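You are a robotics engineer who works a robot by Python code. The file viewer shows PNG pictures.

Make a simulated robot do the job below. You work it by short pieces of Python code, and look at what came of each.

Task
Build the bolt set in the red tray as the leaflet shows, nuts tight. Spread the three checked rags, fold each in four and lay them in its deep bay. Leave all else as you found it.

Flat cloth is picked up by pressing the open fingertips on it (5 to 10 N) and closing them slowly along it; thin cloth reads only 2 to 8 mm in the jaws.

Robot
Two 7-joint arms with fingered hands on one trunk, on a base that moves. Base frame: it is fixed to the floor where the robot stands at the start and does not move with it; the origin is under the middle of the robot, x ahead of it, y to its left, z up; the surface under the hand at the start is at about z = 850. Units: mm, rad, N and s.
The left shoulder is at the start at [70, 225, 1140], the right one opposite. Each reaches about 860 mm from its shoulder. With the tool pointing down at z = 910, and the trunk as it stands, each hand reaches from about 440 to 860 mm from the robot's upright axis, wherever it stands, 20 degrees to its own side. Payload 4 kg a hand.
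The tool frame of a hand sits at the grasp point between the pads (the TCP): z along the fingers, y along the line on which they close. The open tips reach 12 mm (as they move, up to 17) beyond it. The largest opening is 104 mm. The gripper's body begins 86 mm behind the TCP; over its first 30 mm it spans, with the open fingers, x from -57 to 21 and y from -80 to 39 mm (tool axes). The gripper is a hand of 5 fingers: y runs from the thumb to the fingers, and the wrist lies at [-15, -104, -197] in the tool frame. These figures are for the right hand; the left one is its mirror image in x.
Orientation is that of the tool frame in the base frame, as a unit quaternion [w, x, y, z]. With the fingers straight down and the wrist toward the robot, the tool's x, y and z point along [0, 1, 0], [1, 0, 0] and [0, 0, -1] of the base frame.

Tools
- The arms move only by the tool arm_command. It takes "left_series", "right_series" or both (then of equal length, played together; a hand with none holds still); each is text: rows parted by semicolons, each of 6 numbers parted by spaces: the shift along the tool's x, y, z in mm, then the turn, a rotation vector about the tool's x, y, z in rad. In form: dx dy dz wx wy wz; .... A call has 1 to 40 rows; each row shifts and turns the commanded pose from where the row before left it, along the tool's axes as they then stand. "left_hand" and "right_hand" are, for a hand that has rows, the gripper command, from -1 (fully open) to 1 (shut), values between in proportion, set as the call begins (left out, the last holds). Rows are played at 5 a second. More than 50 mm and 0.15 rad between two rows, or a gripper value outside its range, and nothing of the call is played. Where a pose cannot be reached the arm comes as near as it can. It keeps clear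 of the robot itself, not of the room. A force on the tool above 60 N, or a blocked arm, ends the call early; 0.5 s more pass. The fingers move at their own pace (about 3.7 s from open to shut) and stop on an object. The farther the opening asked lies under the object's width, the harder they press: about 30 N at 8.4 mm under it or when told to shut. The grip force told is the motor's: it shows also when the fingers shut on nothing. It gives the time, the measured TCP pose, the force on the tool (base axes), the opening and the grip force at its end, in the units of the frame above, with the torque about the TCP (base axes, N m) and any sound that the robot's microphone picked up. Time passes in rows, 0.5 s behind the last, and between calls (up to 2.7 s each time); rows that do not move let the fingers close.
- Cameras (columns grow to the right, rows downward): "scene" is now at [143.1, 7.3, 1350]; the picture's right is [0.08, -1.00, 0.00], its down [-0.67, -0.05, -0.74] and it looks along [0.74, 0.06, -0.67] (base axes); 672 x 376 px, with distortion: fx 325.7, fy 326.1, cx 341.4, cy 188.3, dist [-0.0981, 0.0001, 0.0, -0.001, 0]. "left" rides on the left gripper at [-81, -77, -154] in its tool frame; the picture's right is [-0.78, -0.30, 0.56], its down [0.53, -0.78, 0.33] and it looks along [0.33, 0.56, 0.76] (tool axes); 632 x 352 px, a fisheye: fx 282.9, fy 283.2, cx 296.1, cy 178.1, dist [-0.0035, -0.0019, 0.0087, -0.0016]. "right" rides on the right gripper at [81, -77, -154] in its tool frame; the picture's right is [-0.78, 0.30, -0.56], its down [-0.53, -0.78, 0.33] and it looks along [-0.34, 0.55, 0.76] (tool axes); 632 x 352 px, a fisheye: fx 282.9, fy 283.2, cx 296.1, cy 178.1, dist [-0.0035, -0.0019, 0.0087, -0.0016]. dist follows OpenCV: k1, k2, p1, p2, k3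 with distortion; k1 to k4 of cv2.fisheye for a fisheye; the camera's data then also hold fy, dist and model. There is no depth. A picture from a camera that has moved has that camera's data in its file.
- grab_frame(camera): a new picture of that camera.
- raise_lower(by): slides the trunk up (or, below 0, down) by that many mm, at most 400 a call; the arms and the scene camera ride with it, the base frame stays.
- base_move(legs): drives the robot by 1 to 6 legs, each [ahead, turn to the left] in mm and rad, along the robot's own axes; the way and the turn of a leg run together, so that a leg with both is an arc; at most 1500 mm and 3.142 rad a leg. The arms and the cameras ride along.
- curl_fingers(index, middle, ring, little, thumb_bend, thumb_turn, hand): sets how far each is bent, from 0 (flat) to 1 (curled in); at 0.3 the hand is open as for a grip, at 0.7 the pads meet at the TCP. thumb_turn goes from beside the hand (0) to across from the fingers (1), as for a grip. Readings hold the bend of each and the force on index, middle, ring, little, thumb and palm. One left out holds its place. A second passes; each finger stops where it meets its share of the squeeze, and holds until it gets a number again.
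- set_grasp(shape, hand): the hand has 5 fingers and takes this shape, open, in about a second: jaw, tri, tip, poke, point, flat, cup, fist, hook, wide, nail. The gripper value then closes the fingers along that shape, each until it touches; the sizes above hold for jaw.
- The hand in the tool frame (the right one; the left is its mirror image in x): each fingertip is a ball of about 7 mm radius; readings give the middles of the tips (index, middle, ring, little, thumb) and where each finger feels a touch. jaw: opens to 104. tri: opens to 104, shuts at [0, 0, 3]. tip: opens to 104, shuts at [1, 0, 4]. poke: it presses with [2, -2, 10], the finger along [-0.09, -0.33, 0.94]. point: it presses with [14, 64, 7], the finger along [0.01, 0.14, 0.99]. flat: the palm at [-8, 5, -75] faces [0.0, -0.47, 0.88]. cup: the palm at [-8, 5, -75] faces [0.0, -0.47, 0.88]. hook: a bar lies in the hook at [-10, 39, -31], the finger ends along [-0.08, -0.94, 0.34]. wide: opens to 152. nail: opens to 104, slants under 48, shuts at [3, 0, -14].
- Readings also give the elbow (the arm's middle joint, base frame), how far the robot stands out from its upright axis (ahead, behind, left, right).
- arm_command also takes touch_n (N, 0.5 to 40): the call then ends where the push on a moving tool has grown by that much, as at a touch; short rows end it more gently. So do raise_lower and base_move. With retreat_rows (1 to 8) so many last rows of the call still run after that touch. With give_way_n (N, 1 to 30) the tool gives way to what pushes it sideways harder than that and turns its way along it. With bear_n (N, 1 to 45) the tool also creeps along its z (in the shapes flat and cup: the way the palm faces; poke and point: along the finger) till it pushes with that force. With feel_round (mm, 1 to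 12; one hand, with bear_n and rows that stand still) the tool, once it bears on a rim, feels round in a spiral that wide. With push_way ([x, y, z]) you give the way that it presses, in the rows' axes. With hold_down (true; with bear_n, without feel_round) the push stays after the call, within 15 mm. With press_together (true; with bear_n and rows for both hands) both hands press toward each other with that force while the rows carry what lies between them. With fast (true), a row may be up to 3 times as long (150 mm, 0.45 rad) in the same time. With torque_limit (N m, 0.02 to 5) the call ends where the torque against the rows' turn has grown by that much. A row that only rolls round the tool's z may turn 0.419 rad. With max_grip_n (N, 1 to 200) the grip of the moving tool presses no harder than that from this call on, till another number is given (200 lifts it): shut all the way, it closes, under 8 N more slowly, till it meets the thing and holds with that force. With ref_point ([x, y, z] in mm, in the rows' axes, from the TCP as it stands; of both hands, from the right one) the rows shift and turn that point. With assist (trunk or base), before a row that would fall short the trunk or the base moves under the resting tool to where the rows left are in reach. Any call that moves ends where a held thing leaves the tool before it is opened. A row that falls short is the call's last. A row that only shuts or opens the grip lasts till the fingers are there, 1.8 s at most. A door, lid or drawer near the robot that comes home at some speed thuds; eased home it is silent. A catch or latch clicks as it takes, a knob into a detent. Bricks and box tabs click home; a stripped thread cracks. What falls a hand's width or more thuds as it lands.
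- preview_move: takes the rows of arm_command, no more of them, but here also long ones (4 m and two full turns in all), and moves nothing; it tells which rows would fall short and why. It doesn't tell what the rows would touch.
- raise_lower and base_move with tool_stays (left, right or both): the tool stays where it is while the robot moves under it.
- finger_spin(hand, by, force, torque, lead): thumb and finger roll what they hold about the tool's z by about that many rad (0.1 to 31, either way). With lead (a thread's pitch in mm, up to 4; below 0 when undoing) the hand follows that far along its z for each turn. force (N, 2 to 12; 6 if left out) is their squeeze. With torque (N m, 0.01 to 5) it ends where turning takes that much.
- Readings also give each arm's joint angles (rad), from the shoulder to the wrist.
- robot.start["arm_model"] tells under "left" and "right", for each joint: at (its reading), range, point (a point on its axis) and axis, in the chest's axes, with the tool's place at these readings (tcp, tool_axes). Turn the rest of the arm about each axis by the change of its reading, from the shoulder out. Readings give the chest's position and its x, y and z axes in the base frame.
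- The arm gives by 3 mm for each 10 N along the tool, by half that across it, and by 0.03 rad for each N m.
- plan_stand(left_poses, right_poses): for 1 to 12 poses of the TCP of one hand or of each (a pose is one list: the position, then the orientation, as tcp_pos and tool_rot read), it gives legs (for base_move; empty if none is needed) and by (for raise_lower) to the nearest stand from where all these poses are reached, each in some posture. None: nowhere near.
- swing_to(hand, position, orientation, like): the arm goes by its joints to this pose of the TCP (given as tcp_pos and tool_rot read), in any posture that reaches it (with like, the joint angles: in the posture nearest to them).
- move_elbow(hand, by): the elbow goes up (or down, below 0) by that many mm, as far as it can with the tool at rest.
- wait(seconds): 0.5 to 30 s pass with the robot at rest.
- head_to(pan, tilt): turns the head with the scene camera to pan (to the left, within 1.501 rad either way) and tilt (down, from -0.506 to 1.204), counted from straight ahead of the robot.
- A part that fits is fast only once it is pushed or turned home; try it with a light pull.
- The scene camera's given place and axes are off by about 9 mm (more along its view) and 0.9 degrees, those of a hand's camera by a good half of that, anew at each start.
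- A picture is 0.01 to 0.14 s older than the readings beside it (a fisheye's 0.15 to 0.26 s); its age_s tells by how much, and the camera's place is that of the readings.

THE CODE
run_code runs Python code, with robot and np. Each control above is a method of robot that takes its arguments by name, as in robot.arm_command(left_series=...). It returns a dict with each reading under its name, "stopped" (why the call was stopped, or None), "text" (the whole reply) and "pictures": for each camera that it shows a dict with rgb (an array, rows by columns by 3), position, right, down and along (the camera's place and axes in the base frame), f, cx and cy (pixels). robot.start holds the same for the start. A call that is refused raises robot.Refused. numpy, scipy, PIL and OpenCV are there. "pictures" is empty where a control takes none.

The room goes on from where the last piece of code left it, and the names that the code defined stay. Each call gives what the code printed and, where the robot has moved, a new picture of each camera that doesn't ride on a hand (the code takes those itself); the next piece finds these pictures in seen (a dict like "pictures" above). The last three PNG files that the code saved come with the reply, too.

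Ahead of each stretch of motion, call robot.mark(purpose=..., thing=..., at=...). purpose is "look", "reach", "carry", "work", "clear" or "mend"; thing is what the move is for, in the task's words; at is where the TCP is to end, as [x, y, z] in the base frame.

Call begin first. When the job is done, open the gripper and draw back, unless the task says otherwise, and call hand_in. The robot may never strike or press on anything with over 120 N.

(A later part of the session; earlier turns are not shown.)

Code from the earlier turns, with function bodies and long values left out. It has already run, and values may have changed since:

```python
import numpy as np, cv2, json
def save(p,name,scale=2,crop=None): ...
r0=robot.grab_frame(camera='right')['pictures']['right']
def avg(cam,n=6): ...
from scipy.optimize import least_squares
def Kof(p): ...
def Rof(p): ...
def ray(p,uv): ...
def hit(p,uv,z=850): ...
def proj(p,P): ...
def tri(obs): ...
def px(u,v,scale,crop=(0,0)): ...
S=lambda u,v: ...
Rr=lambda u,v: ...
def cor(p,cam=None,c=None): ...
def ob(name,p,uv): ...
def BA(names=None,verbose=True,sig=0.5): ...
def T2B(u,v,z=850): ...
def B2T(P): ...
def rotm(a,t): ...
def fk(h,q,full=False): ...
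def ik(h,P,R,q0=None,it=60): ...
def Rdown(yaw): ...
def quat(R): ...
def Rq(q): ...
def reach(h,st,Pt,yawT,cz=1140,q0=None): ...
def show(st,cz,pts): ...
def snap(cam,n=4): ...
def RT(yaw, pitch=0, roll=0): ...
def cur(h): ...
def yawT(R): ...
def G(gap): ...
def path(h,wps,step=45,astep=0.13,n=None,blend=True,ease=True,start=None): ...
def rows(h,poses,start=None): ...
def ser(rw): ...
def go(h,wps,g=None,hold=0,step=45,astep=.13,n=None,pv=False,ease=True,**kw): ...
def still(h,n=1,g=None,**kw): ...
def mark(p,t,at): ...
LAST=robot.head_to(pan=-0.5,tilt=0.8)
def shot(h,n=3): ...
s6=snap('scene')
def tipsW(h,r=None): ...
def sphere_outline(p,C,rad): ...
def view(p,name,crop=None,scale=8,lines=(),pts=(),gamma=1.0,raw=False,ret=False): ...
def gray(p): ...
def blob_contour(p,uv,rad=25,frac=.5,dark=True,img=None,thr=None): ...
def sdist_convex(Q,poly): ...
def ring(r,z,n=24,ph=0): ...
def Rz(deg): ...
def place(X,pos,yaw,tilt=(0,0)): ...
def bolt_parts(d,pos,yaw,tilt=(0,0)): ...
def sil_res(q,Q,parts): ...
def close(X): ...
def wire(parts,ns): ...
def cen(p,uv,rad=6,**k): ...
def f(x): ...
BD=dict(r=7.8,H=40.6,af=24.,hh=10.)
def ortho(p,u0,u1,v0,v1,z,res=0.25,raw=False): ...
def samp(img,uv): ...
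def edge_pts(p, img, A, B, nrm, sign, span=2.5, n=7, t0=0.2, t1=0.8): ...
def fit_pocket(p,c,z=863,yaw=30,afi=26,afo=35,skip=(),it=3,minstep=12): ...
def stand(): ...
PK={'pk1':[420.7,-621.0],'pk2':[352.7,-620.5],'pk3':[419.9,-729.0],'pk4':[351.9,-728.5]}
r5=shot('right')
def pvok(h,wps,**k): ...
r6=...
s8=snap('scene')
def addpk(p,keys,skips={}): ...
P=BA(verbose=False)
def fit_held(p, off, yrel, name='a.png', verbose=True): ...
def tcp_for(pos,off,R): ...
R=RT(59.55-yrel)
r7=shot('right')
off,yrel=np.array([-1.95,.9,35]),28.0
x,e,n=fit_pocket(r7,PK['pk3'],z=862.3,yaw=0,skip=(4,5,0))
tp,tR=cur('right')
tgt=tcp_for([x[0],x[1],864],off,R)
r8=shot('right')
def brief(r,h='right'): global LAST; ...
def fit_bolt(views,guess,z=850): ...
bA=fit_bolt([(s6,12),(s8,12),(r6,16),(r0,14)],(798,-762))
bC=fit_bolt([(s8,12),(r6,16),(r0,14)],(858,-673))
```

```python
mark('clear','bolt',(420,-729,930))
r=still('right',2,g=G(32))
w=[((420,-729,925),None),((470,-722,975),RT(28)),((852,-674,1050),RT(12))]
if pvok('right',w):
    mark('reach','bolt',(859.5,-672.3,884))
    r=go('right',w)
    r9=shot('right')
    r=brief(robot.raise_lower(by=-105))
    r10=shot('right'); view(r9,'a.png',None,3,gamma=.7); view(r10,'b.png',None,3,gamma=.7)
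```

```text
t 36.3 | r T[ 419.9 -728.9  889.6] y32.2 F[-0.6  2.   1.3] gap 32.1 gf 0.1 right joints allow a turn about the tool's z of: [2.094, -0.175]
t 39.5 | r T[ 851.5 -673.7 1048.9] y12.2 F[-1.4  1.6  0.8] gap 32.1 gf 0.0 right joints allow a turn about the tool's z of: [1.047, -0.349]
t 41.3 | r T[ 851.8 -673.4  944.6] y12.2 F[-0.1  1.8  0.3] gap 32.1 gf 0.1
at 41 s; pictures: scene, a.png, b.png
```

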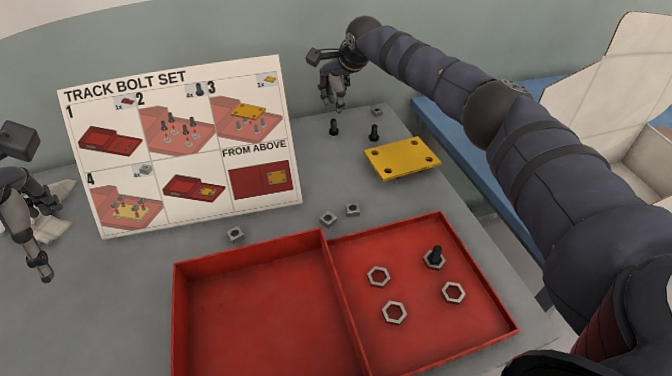

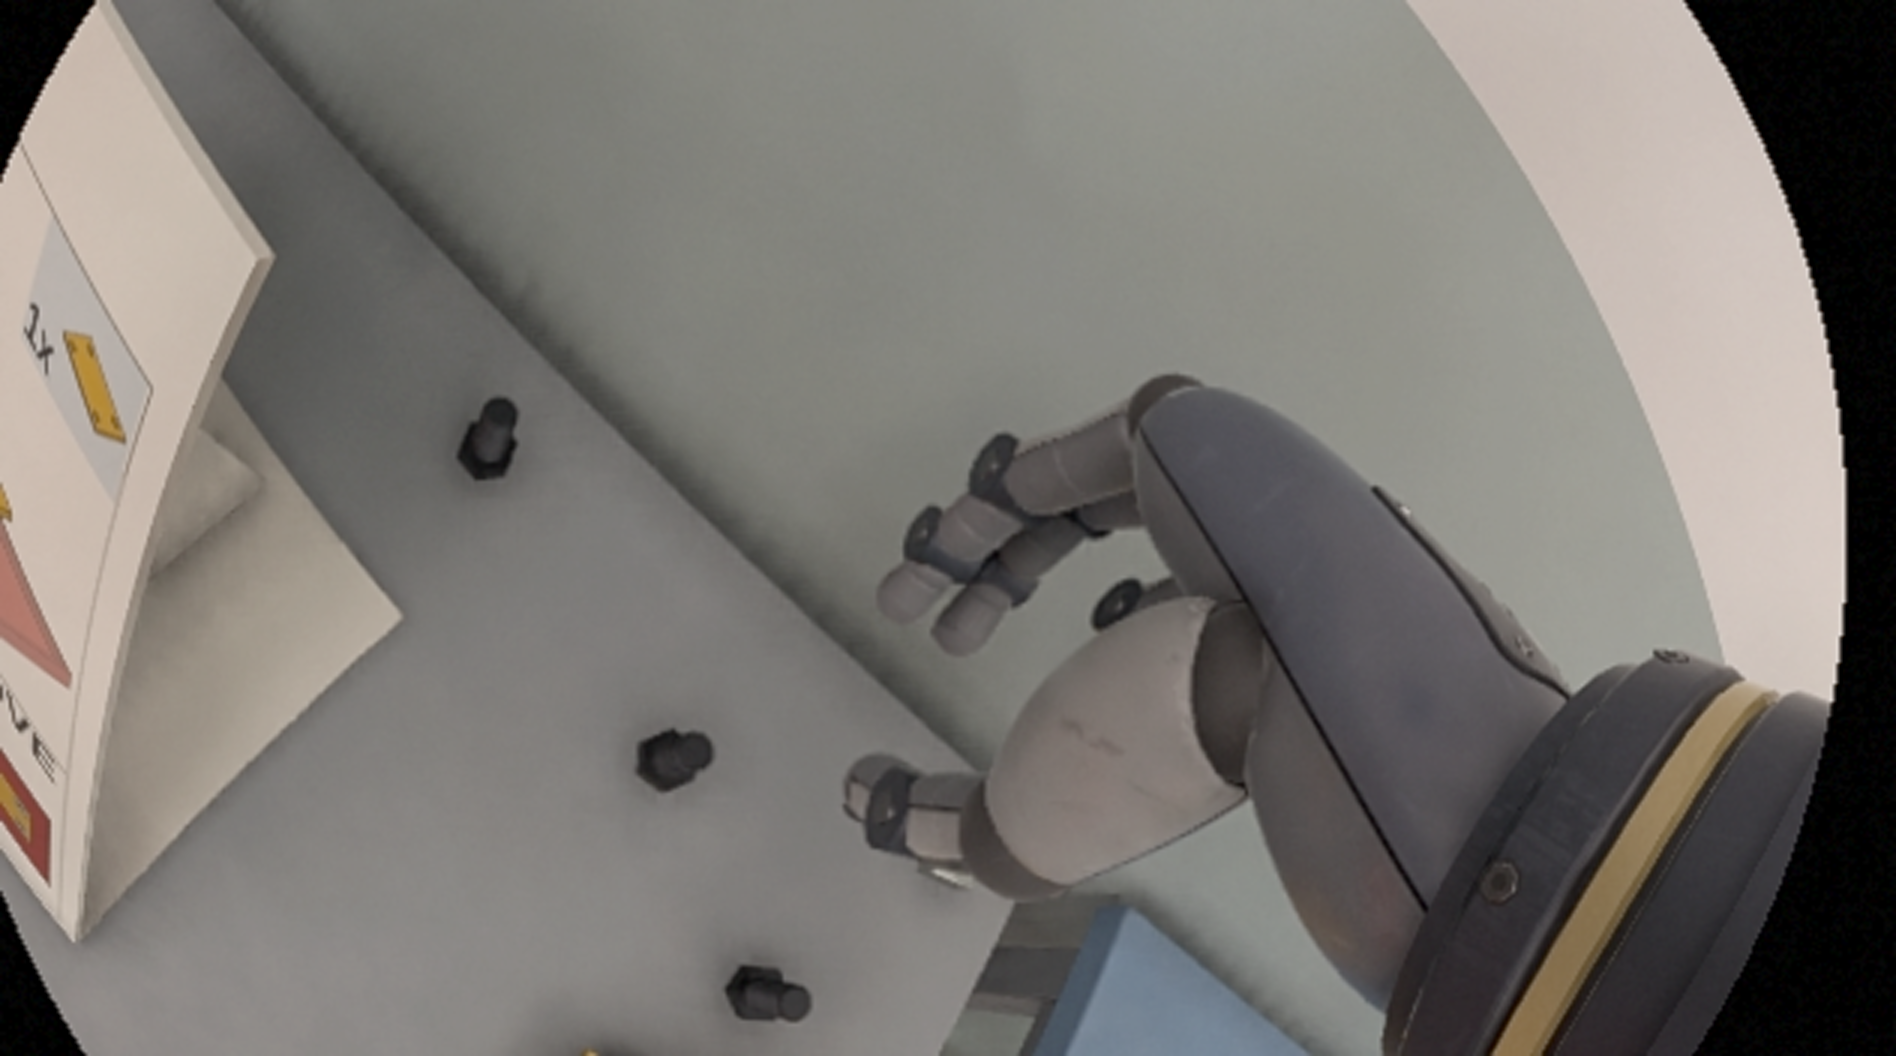

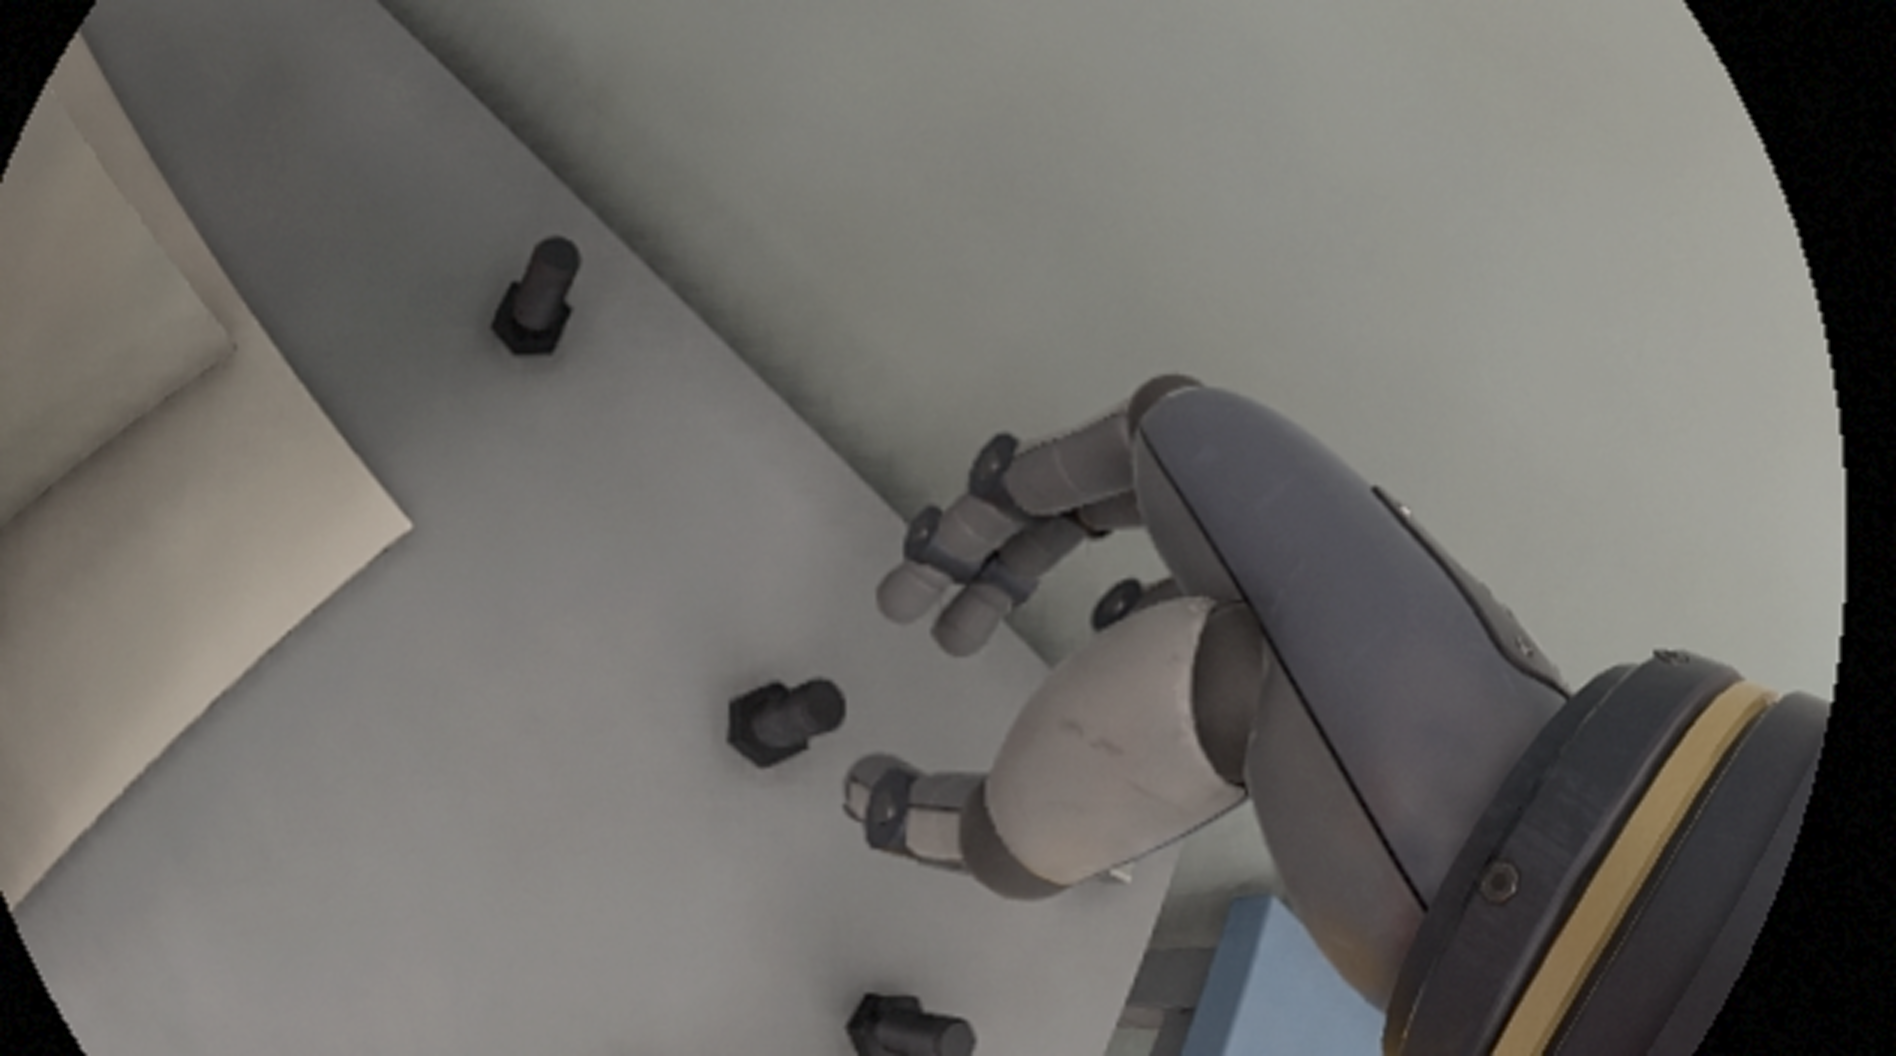

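```python
g=B2T(hit(cor(r10),S(532,320),856)); print(g)
bD=fit_bolt([(r10,28),(r9,22)],g)
bC=fit_bolt([(r10,25),(r9,20)],bC)
bA=fit_bolt([(r9,18)],bA)
print('foot corner',B2T(tri([(cor(r9),S(403,617)),(cor(r10),S(413,526)),(cor(r6),S(1090,171))])[0]))
print('prop corner',B2T(tri([(cor(r9),S(263,481)),(cor(r10),S(236,348))])[0]))
print('top corner',B2T(tri([(cor(r9),S(262,258)),(cor(r5),S(1021,244))])[0]),B2T(P['leaf TR']),B2T(P['leaf TL']),B2T(P['leaf BL']))
print('back edge',B2T(hit(cor(r10),[S(380,2),S(700,315),S(890,505)],850)))
print('foot back',B2T(hit(cor(r10),[S(80,35),S(240,300)],853)))
```

```text
[ 906.98 -526.21  856.  ]
[0, 1] [ 907.93 -525.34   25.36] rms 0.72
[0] [ 907.71 -525.07   25.16] rms 0.53
[1] [ 908.65 -526.51   25.74] rms 0.25
[0, 1] [ 860.17 -673.94   32.01] rms 0.51
[0] [ 859.99 -673.63   32.06] rms 0.18
[1] [ 860.76 -675.18   32.51] rms 0.15
[0] [ 801.95 -766.82   58.36] rms 0.12
foot corner [ 830.29 -552.06  848.42]
prop corner [ 824.57 -469.    852.91]
top corner [ 789.   -548.52 1113.2 ] [ 787.97 -547.61 1114.51] [ 816.99 -129.08 1114.56] [ 668.65 -118.46  853.61]
back edge [[ 966.85 -351.7   850.  ]
 [ 965.43 -561.72  850.  ]
 [ 964.34 -665.15  850.  ]]
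foot back [[ 847.63 -293.88  853.  ]
 [ 835.38 -454.92  853.  ]]
at 41 s; pictures: none, as the robot has not moved
```

```python
def grip_bolt(b,yaw):
    R=RT(yaw); t=tcp_for([b[0],b[1],849.6],[-1.5,1.2,35],R)
    mark('reach','bolt',t)
    go('right',[(t+[0,0,27],R),(t,R)],g=G(30),step=20,hold=1)
    r=still('right',3,g=1,max_grip_n=14); print(r['right_fingertips'],r['right_finger forces'])
    return 849.8-r['right_tcp_pos'][2]
dz=grip_bolt([860.0,-673.6],12); print(dz)
for cz in (1350,1390,1430): show(stand(),cz,{k:(PK[k][0],PK[k][1],935) for k in ('pk2','pk4','pk1')})
```

```text
t 42.6 | r T[ 858.7 -672.2  883.3] y11.8 F[-0.1  1.2  1.2] gap 31.3 gf 0.1 right joints allow a turn about the tool's z of: [0.873, -0.175]
t 44.8 | r T[ 858.8 -672.3  883.3] y11.8 F[0.4 1.3 1.7] gap 8.2 gf 14.1 right joints allow a turn about the tool's z of: [0.873, -0.175]
[[7.8, 5.2, 3.5], [-9.3, 12.0, 3.8], [-25.4, -7.4, -63.6], [-36.1, -7.0, -68.6], [1.2, -11.4, 2.0]] [5.0, 8.5, 0.0, 0.1, 10.3, 0.0]
-33.5
stand 31.38419098363452 -467.1169474085721 11 cz 1350 pk2 .########## | pk4 ########### | pk1 ###########
stand 31.38419098363452 -467.1169474085721 11 cz 1390 pk2 .########## | pk4 ########### | pk1 ###########
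stand 31.38419098363452 -467.1169474085721 11 cz 1430 pk2 ########### | pk4 ########### | pk1 ###########
at 45 s; pictures: scene
```

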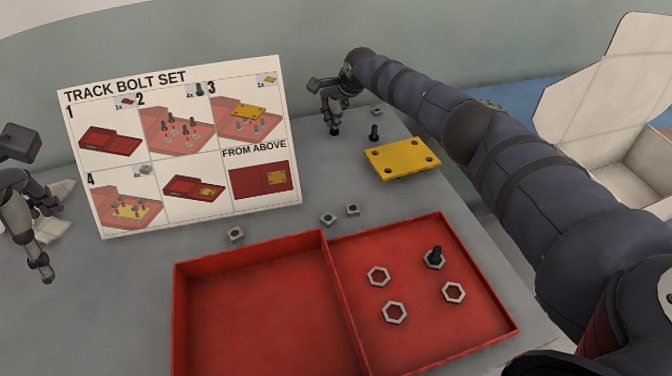

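```python
r11=shot('right')
mark('carry','bolt',(352,-729,889))
r=brief(robot.raise_lower(by=185)); print(r['right_fingertips'],r['right_finger forces'],r['chest position'])
r12=shot('right')
off,yrel=fit_held(r11,[-3,.5,33.5],20,'a.png')
off,yrel=fit_held(r12,off,yrel,'b.png')
```

```text
t 47.8 | r T[ 858.7 -671.9 1067.6] y11.8 F[-1.1  1.8 -0.9] gap 7.5 gf 14.0
[[8.9, 4.1, 3.4], [-9.3, 12.0, 3.8], [-24.5, -3.2, -66.6], [-37.6, -6.1, -71.0], [-0.5, -11.0, 1.8]] [4.5, 9.9, 0.0, 0.0, 10.8, 0.0] [228.2, -408.5, 1369.6]
held [ 858.87 -675.45   32.07] off [-3.15 -0.6  33.5 ] yrel 20.2 rms 0.10 23 3
held [ 858.56 -674.84   32.07] off [-2.88 -0.72 33.5 ] yrel 20.2 rms 0.11 23 3
at 48 s; pictures: scene, a.png, b.png
```

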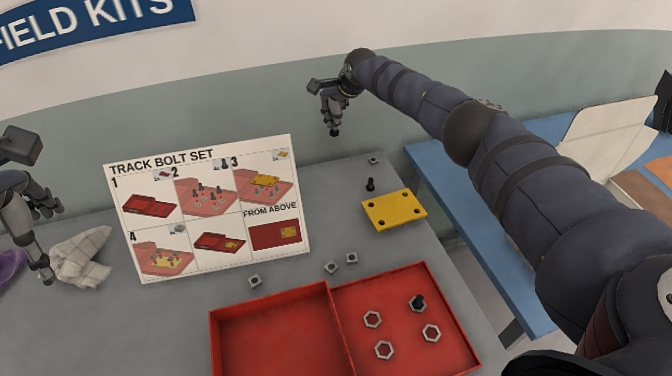

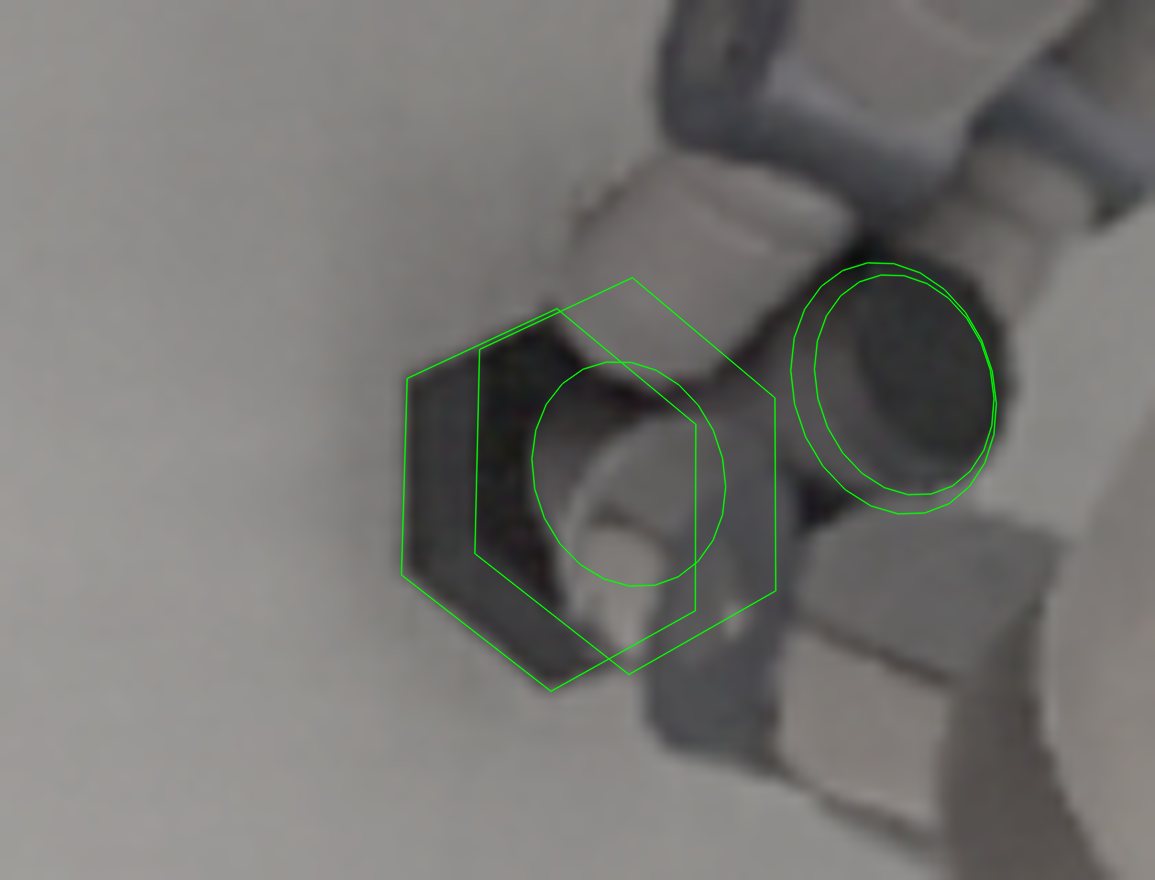

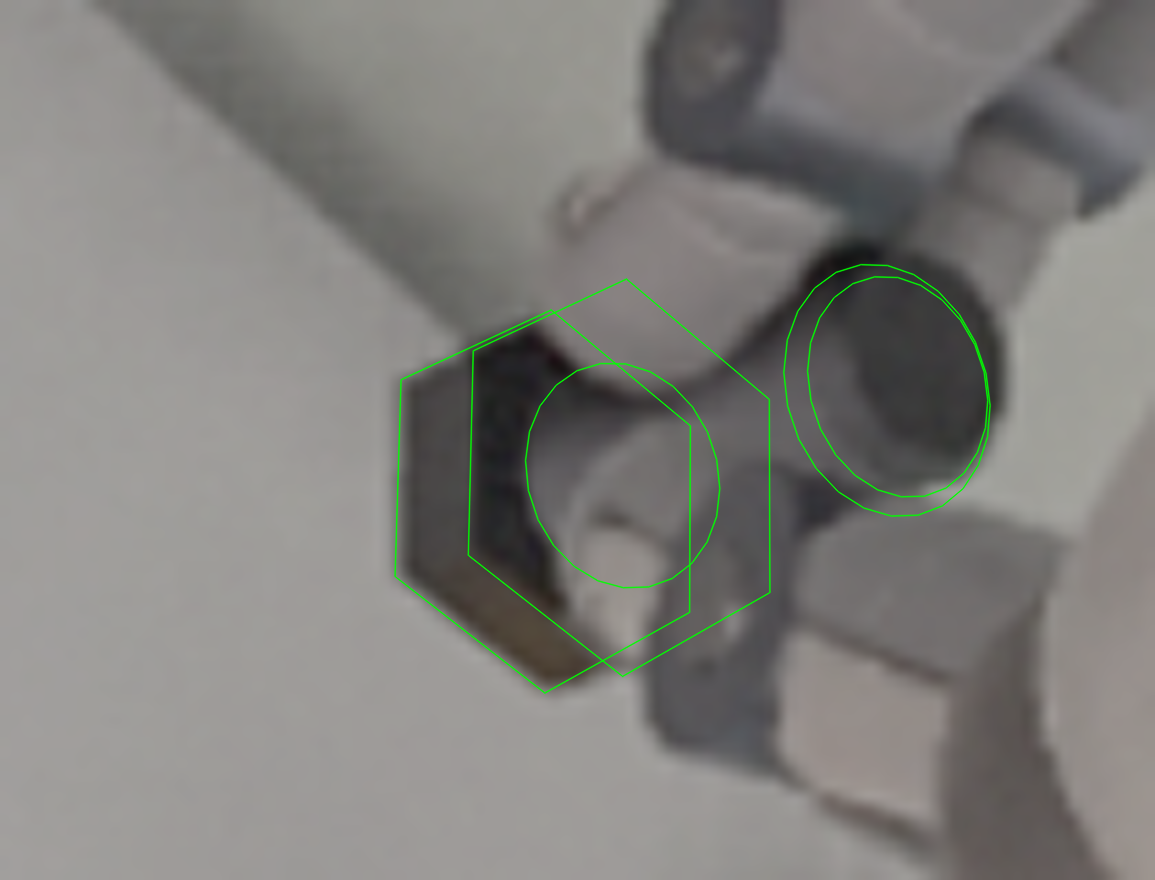

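```python
PK={k:list(B2T(P[k+'c'])[:2]) for k in PK}
def hover_pocket(k,off,yrel,via,base=59.55):
    R=RT(base-yrel); t=tcp_for([PK[k][0],PK[k][1],905],off,R)
    w=via+[(t,R)]
    if not pvok('right',w): return
    mark('carry','bolt',tcp_for([PK[k][0],PK[k][1],854.5],off,R))
    r=go('right',w,hold=2); print(r['right_fingertips'],r['right_joint angles'])
    return shot('right')
r13=hover_pocket('pk4',off,yrel,[((430,-722,975),RT(35))])
off2,yrel2=fit_held(r13,off,yrel,'a.png')
xp,e,n=fit_pocket(r13,PK['pk4'],z=862.3,yaw=0,skip=(5,0)); print(xp,e,n)
```

```text
t 50.9 | r T[ 351.1 -726.8  937.8] y39.2 F[ 1.   1.7 -0.3] gap 8.3 gf 14.1 right joints allow a turn about the tool's z of: [2.094, -0.175]
[[8.4, 5.7, 3.2], [-9.3, 11.4, 3.3], [-24.5, -3.2, -66.6], [-37.6, -6.1, -71.0], [-0.5, -11.0, 1.8]] [0.443, 1.628, -1.592, 2.293, -0.417, -0.41, 1.51]
held [ 352.64 -729.63   58.63] off [-3.13 -0.67 33.5 ] yrel 19.5 rms 0.17 23 3
[ 352.84 -729.58   -0.17   25.14   35.63] 0.12 56
at 51 s; pictures: scene, a.png
```

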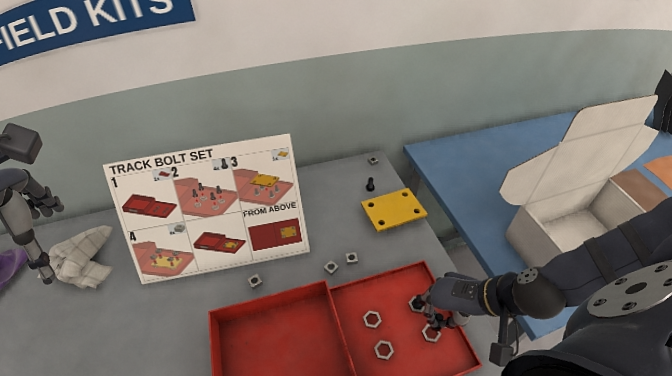

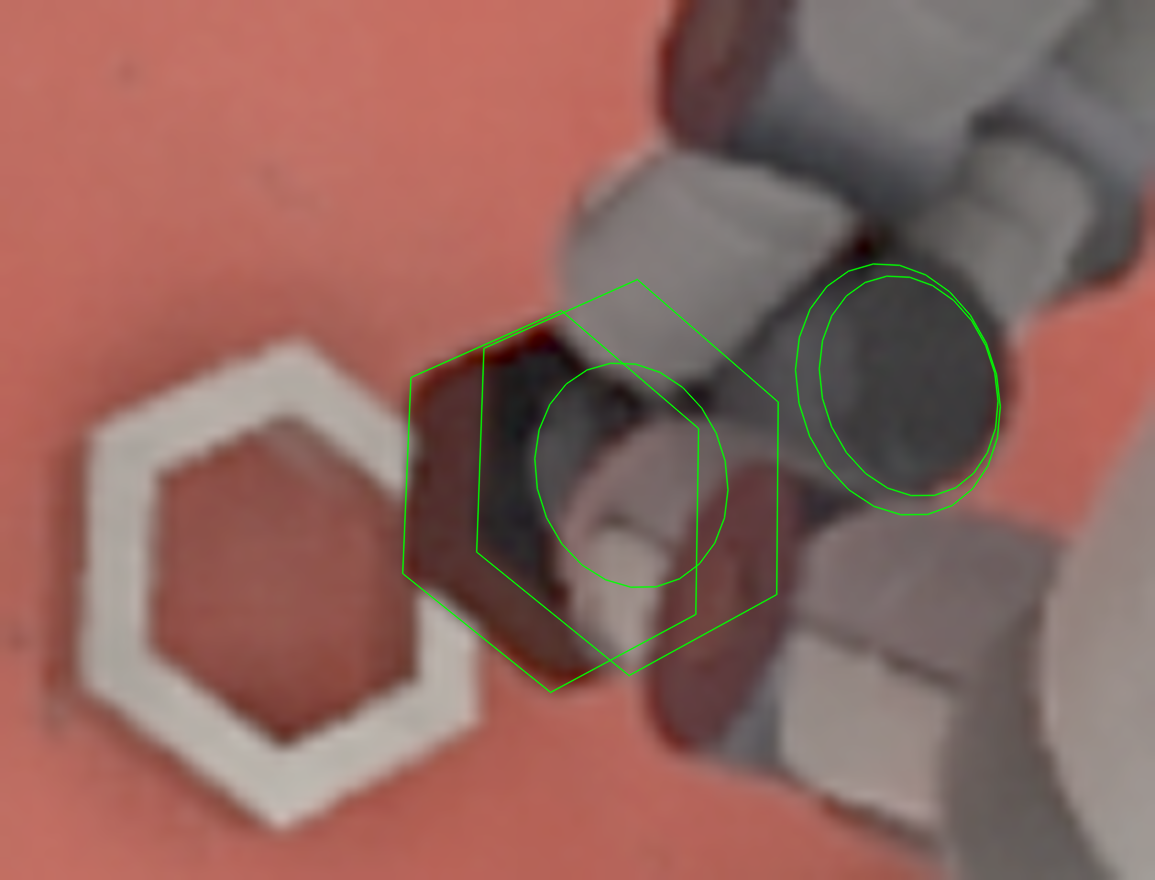

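```python
def insert_bolt(xp,off,yrel,base=59.6):
    R=RT(base-yrel); t=tcp_for([xp[0]+.3,xp[1],868],off,R)
    go('right',[(t+[0,0,12],R),(t,R)],step=20,hold=1)
    tp,tR=cur('right'); print(' foot',B2T(tp+tR@off))
    t=t-[0,0,4]
    r=go('right',[(t,R),(t-[0,0,14],R)],step=3,ease=False,touch_n=6)
    tp,tR=cur('right'); zf=(tp+tR@off)[2]; print(' foot',B2T(tp+tR@off))
    view(shot('right'),'a.png',(235,195,340,275),9,gamma=.5)
    return zf
off,yrel=off2,(yrel+yrel2)/2
zf=insert_bolt(xp,off,yrel)
```

```text
t 51.9 | r T[ 351.8 -726.6  901.5] y39.7 F[0.  2.1 0.4] gap 8.3 gf 14.2 right joints allow a turn about the tool's z of: [2.269, -0.175]
 foot [ 353.39 -729.47  868.  ]
t 53.8 | r T[ 352.  -727.3  888.6] y39.7 F[0.  2.4 1. ] gap 7.8 gf 13.9 right joints allow a turn about the tool's z of: [2.443, -0.349] stopped in row 7 (right hand): the force on the tool changed by as much as was asked; the commanded pose now lies on the row's line, as far along as the tool got
 foot [ 353.28 -729.98  855.08]
at 54 s; pictures: scene, a.png
```

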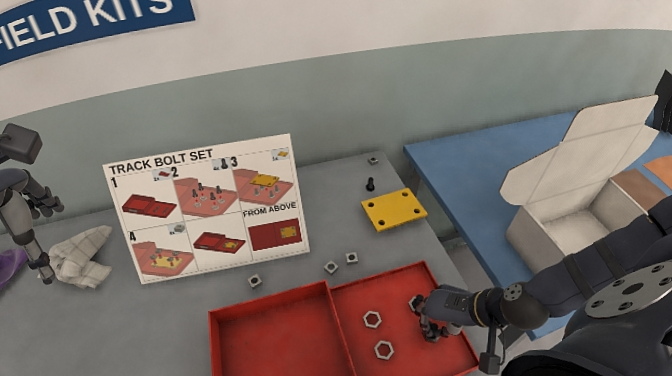

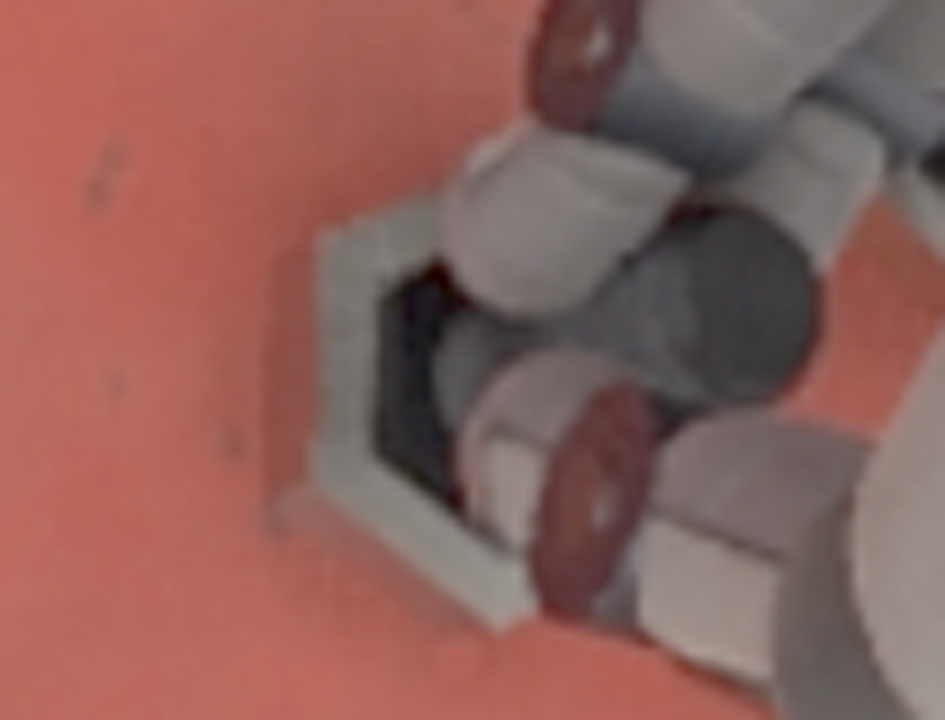

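```python
def seat_release():
    t=B2T(cur('right')[0]); mark('work','bolt',t)
    still('right',3,bear_n=8)
    mark('clear','bolt',t+[0,0,40]); still('right',2,g=G(32))
    return t
t=seat_release()
w=[((t[0],t[1],925),None),((420,-735,975),RT(35)),((795,-767,1075),RT(18))]
if pvok('right',w):
    mark('reach','bolt',(801,-764,884))
    go('right',w)
    r14=shot('right')
    r=brief(robot.raise_lower(by=-130)); print(r['chest position'])
    r15=shot('right'); view(r15,'a.png',None,3,gamma=.7)
    bA=fit_bolt([(r15,25)],(802,-765))
```

```text
t 54.6 | r T[ 351.9 -726.8  887.8] y39.7 F[-0.9  0.9  7.1] gap 8.2 gf 13.7 right joints allow a turn about the tool's z of: [2.443, -0.349]
t 57.2 | r T[ 352.  -726.7  888. ] y39.7 F[-0.5  1.5  0.8] gap 34.2 gf 0.0 right joints allow a turn about the tool's z of: [2.443, -0.349]
t 60.4 | r T[ 794.8 -765.4 1072.9] y18.0 F[-0.4  1.7  1.2] gap 34.2 gf 0.2 right joints allow a turn about the tool's z of: [1.745, -0.524]
t 62.5 | r T[ 794.5 -765.7  943.8] y18.0 F[0.4 2.7 1.7] gap 34.2 gf 0.1
[227.6, -409.1, 1238.9]
[0] [ 801.82 -765.49   57.78] rms 0.23
at 62 s; pictures: scene, a.png
```

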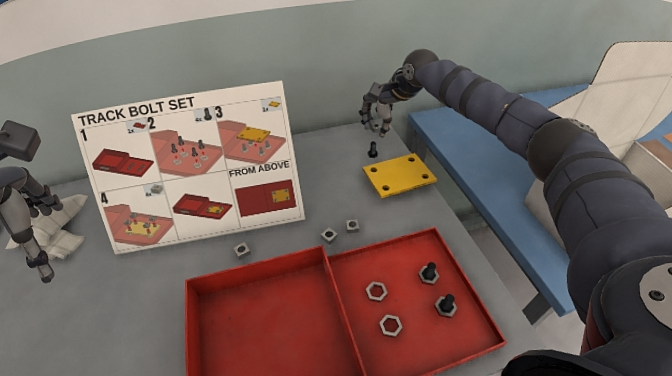

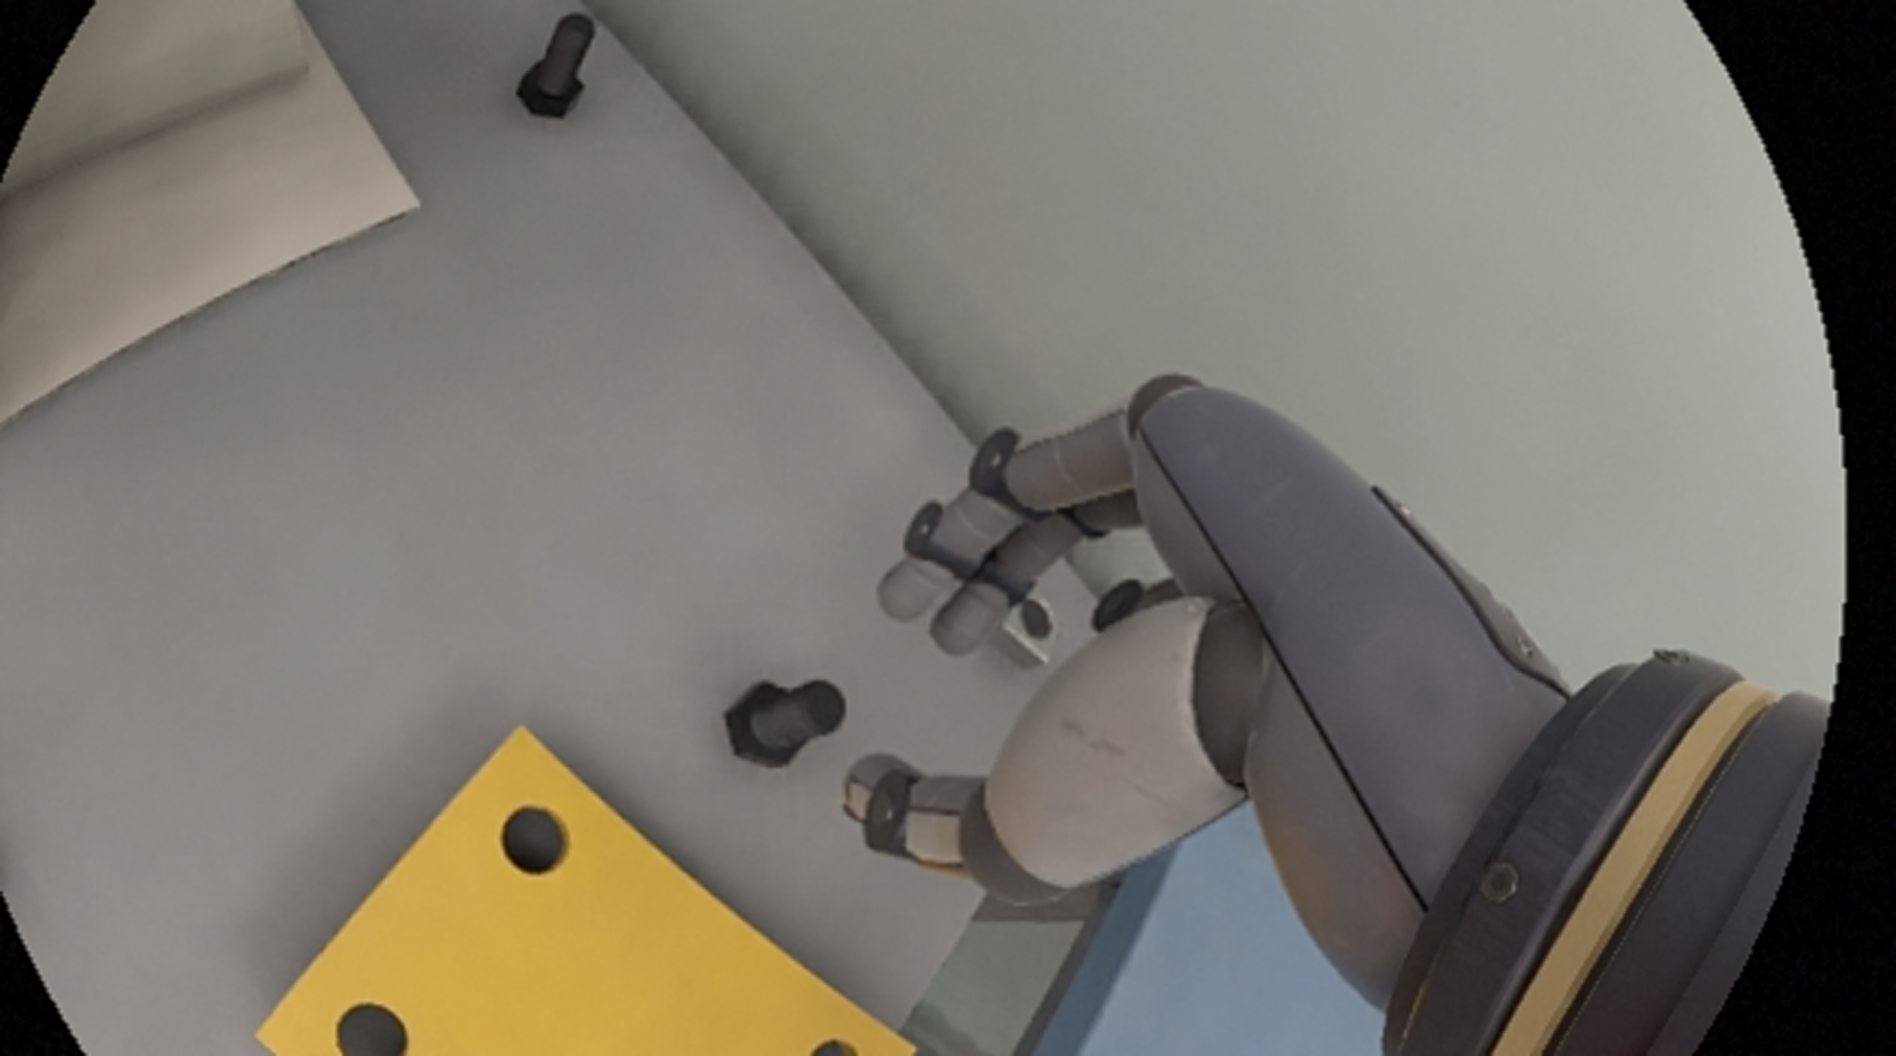

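```python
def grip_bolt(b,yaw,o=(-0.3,1.5)):
    R=RT(yaw); t=tcp_for([b[0],b[1],849.8],[o[0],o[1],35],R)
    mark('reach','bolt',t)
    w=[(t+[0,0,27],R),(t,R)]
    assert pvok('right',w)
    go('right',w,g=G(30),step=20,hold=1)
    r=still('right',3,g=1,max_grip_n=14); print(r['right_fingertips'],r['right_finger forces'])
    return r['right_tcp_pos'][2]-849.8
dz=grip_bolt(bA,18)
mark('carry','bolt',(353,-621,889))
r=brief(robot.raise_lower(by=135)); print(r['right_fingertips'],r['right_finger forces'],r['chest position'])
r16=shot('right')
off,yrel=fit_held(r16,[-1.5,.5,dz],bA[2]-18,'b.png')
r17=hover_pocket('pk2',off,yrel,[((430,-640,965),RT(20))])
off2,yrel2=fit_held(r17,off,yrel,'a.png')
xp,e,n=fit_pocket(r17,PK['pk2'],z=862.3,yaw=0,skip=(5,0)); print(xp,e,n)
```

```text
t 63.8 | r T[ 800.5 -765.5  883.8] y18.0 F[-0.3  1.1  2. ] gap 31.5 gf 0.1 right joints allow a turn about the tool's z of: [1.571, -0.349]
t 66.1 | r T[ 800.6 -765.4  884. ] y18.0 F[-0.4  1.1  2.5] gap 6.8 gf 10.0 right joints allow a turn about the tool's z of: [1.571, -0.349]
[[9.1, 7.2, 3.9], [-9.0, 9.8, 4.2], [-25.4, -7.0, -62.2], [-35.6, -7.0, -67.4], [0.6, -11.8, 3.4]] [3.1, 5.9, 0.0, 0.0, 8.4, 0.1]
t 68.2 | r T[ 800.4 -765.3 1017.5] y18.0 F[0.1 1.4 0.5] gap 6.8 gf 14.2
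[[9.4, 7.7, 2.9], [-9.0, 9.8, 4.2], [-25.6, -5.5, -66.0], [-37.0, -4.9, -71.6], [1.0, -11.4, 2.1]] [4.4, 8.1, 0.0, 0.0, 12.6, 0.0] [228.2, -408.8, 1375.2]
held [ 799.91 -765.78   55.28] off [-0.35 -0.71 34.2 ] yrel 37.3 rms 0.15 23 3
t 71.2 | r T[ 353.3 -621.   940.9] y22.5 F[1.4 1.9 0.4] gap 7.1 gf 14.3 right joints allow a turn about the tool's z of: [1.745, -0.698]
[[9.1, 6.9, 3.0], [-9.1, 10.7, 4.3], [-25.6, -5.5, -66.0], [-37.0, -4.9, -71.6], [-1.2, -11.8, 2.7]] [0.157, 1.218, -1.243, 2.419, -0.176, -1.051, 1.377]
held [ 353.21 -622.27   61.9 ] off [-1.37 -0.53 34.19] yrel 39.4 rms 0.23 19 3
[ 354.25 -621.76   -0.38   24.92   35.57] 0.13 56
at 71 s; pictures: scene, b.png, a.png
```

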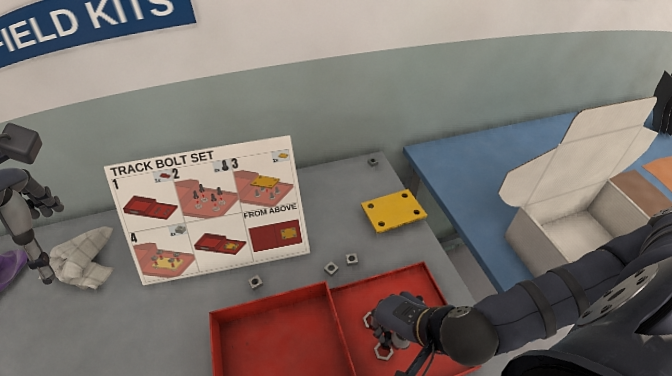

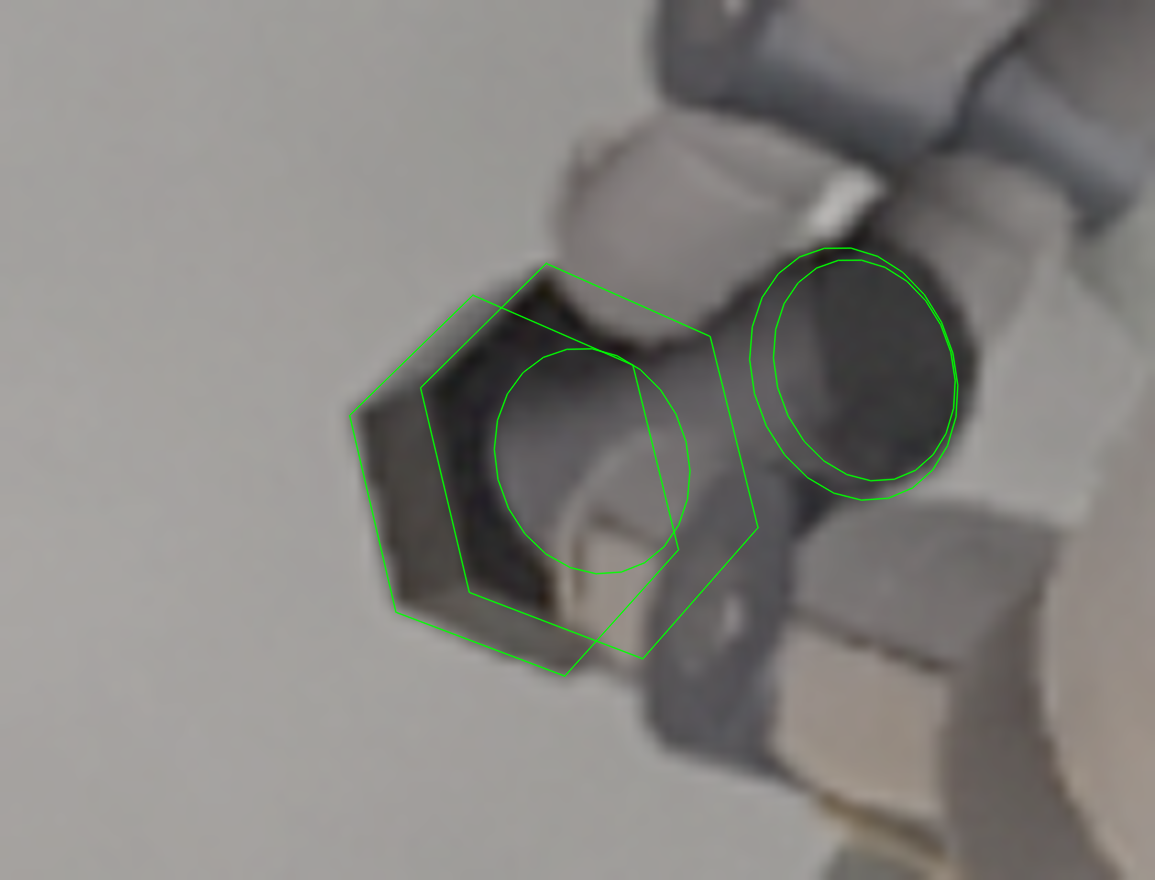

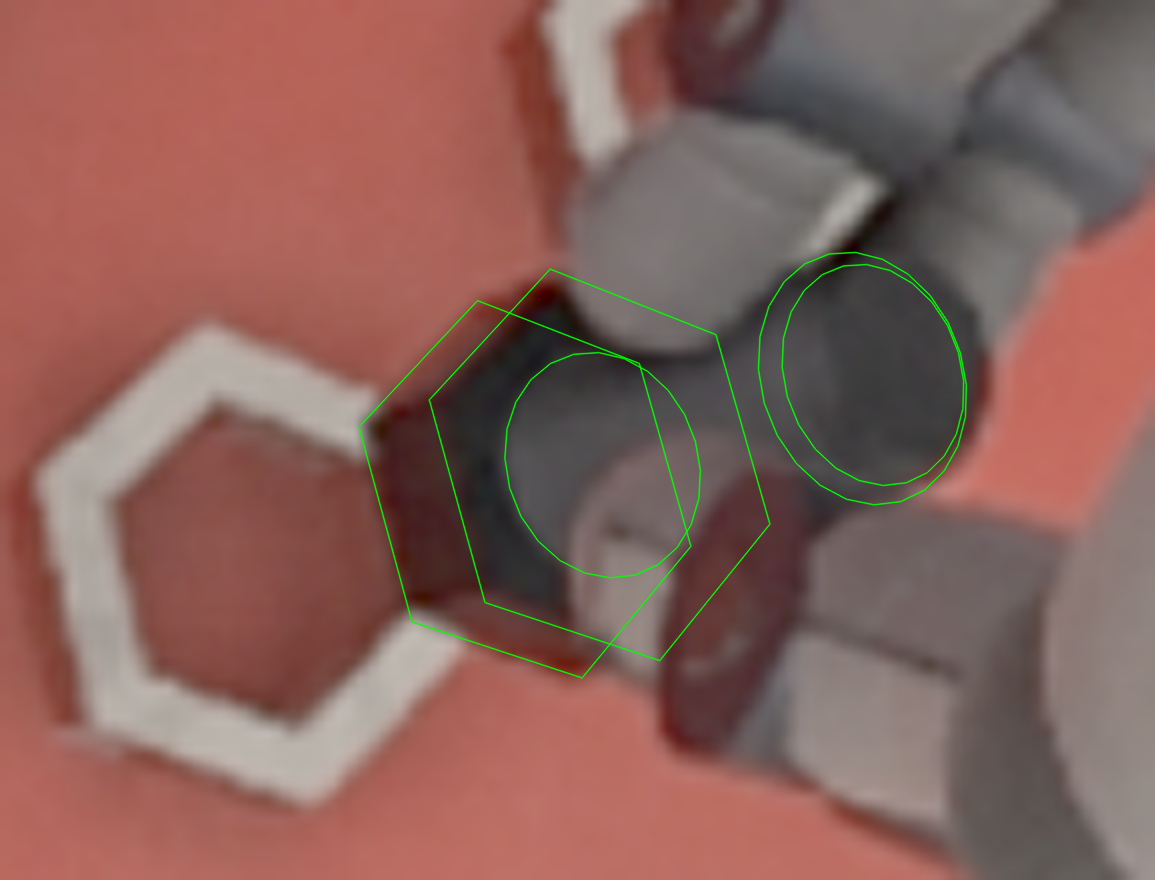

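```python
off,yrel=off2,39.0
zf=insert_bolt(xp,off,yrel)
```

```text
t 72.1 | r T[ 355.2 -620.9  901.5] y20.4 F[0.  1.4 1.2] gap 7.0 gf 14.2 right joints allow a turn about the tool's z of: [1.92, -0.873]
 foot [ 355.36 -622.29  867.31]
t 74.0 | r T[ 354.7 -619.6  889.1] y20.7 F[-0.5  1.   1.7] gap 7.5 gf 13.9 right joints allow a turn about the tool's z of: [1.92, -1.222] stopped in row 6 (right hand): the force on the tool changed by as much as was asked; the commanded pose now lies on the row's line, as far along as the tool got
 foot [ 354.8  -621.19  854.91]
at 74 s; pictures: scene, a.png
```

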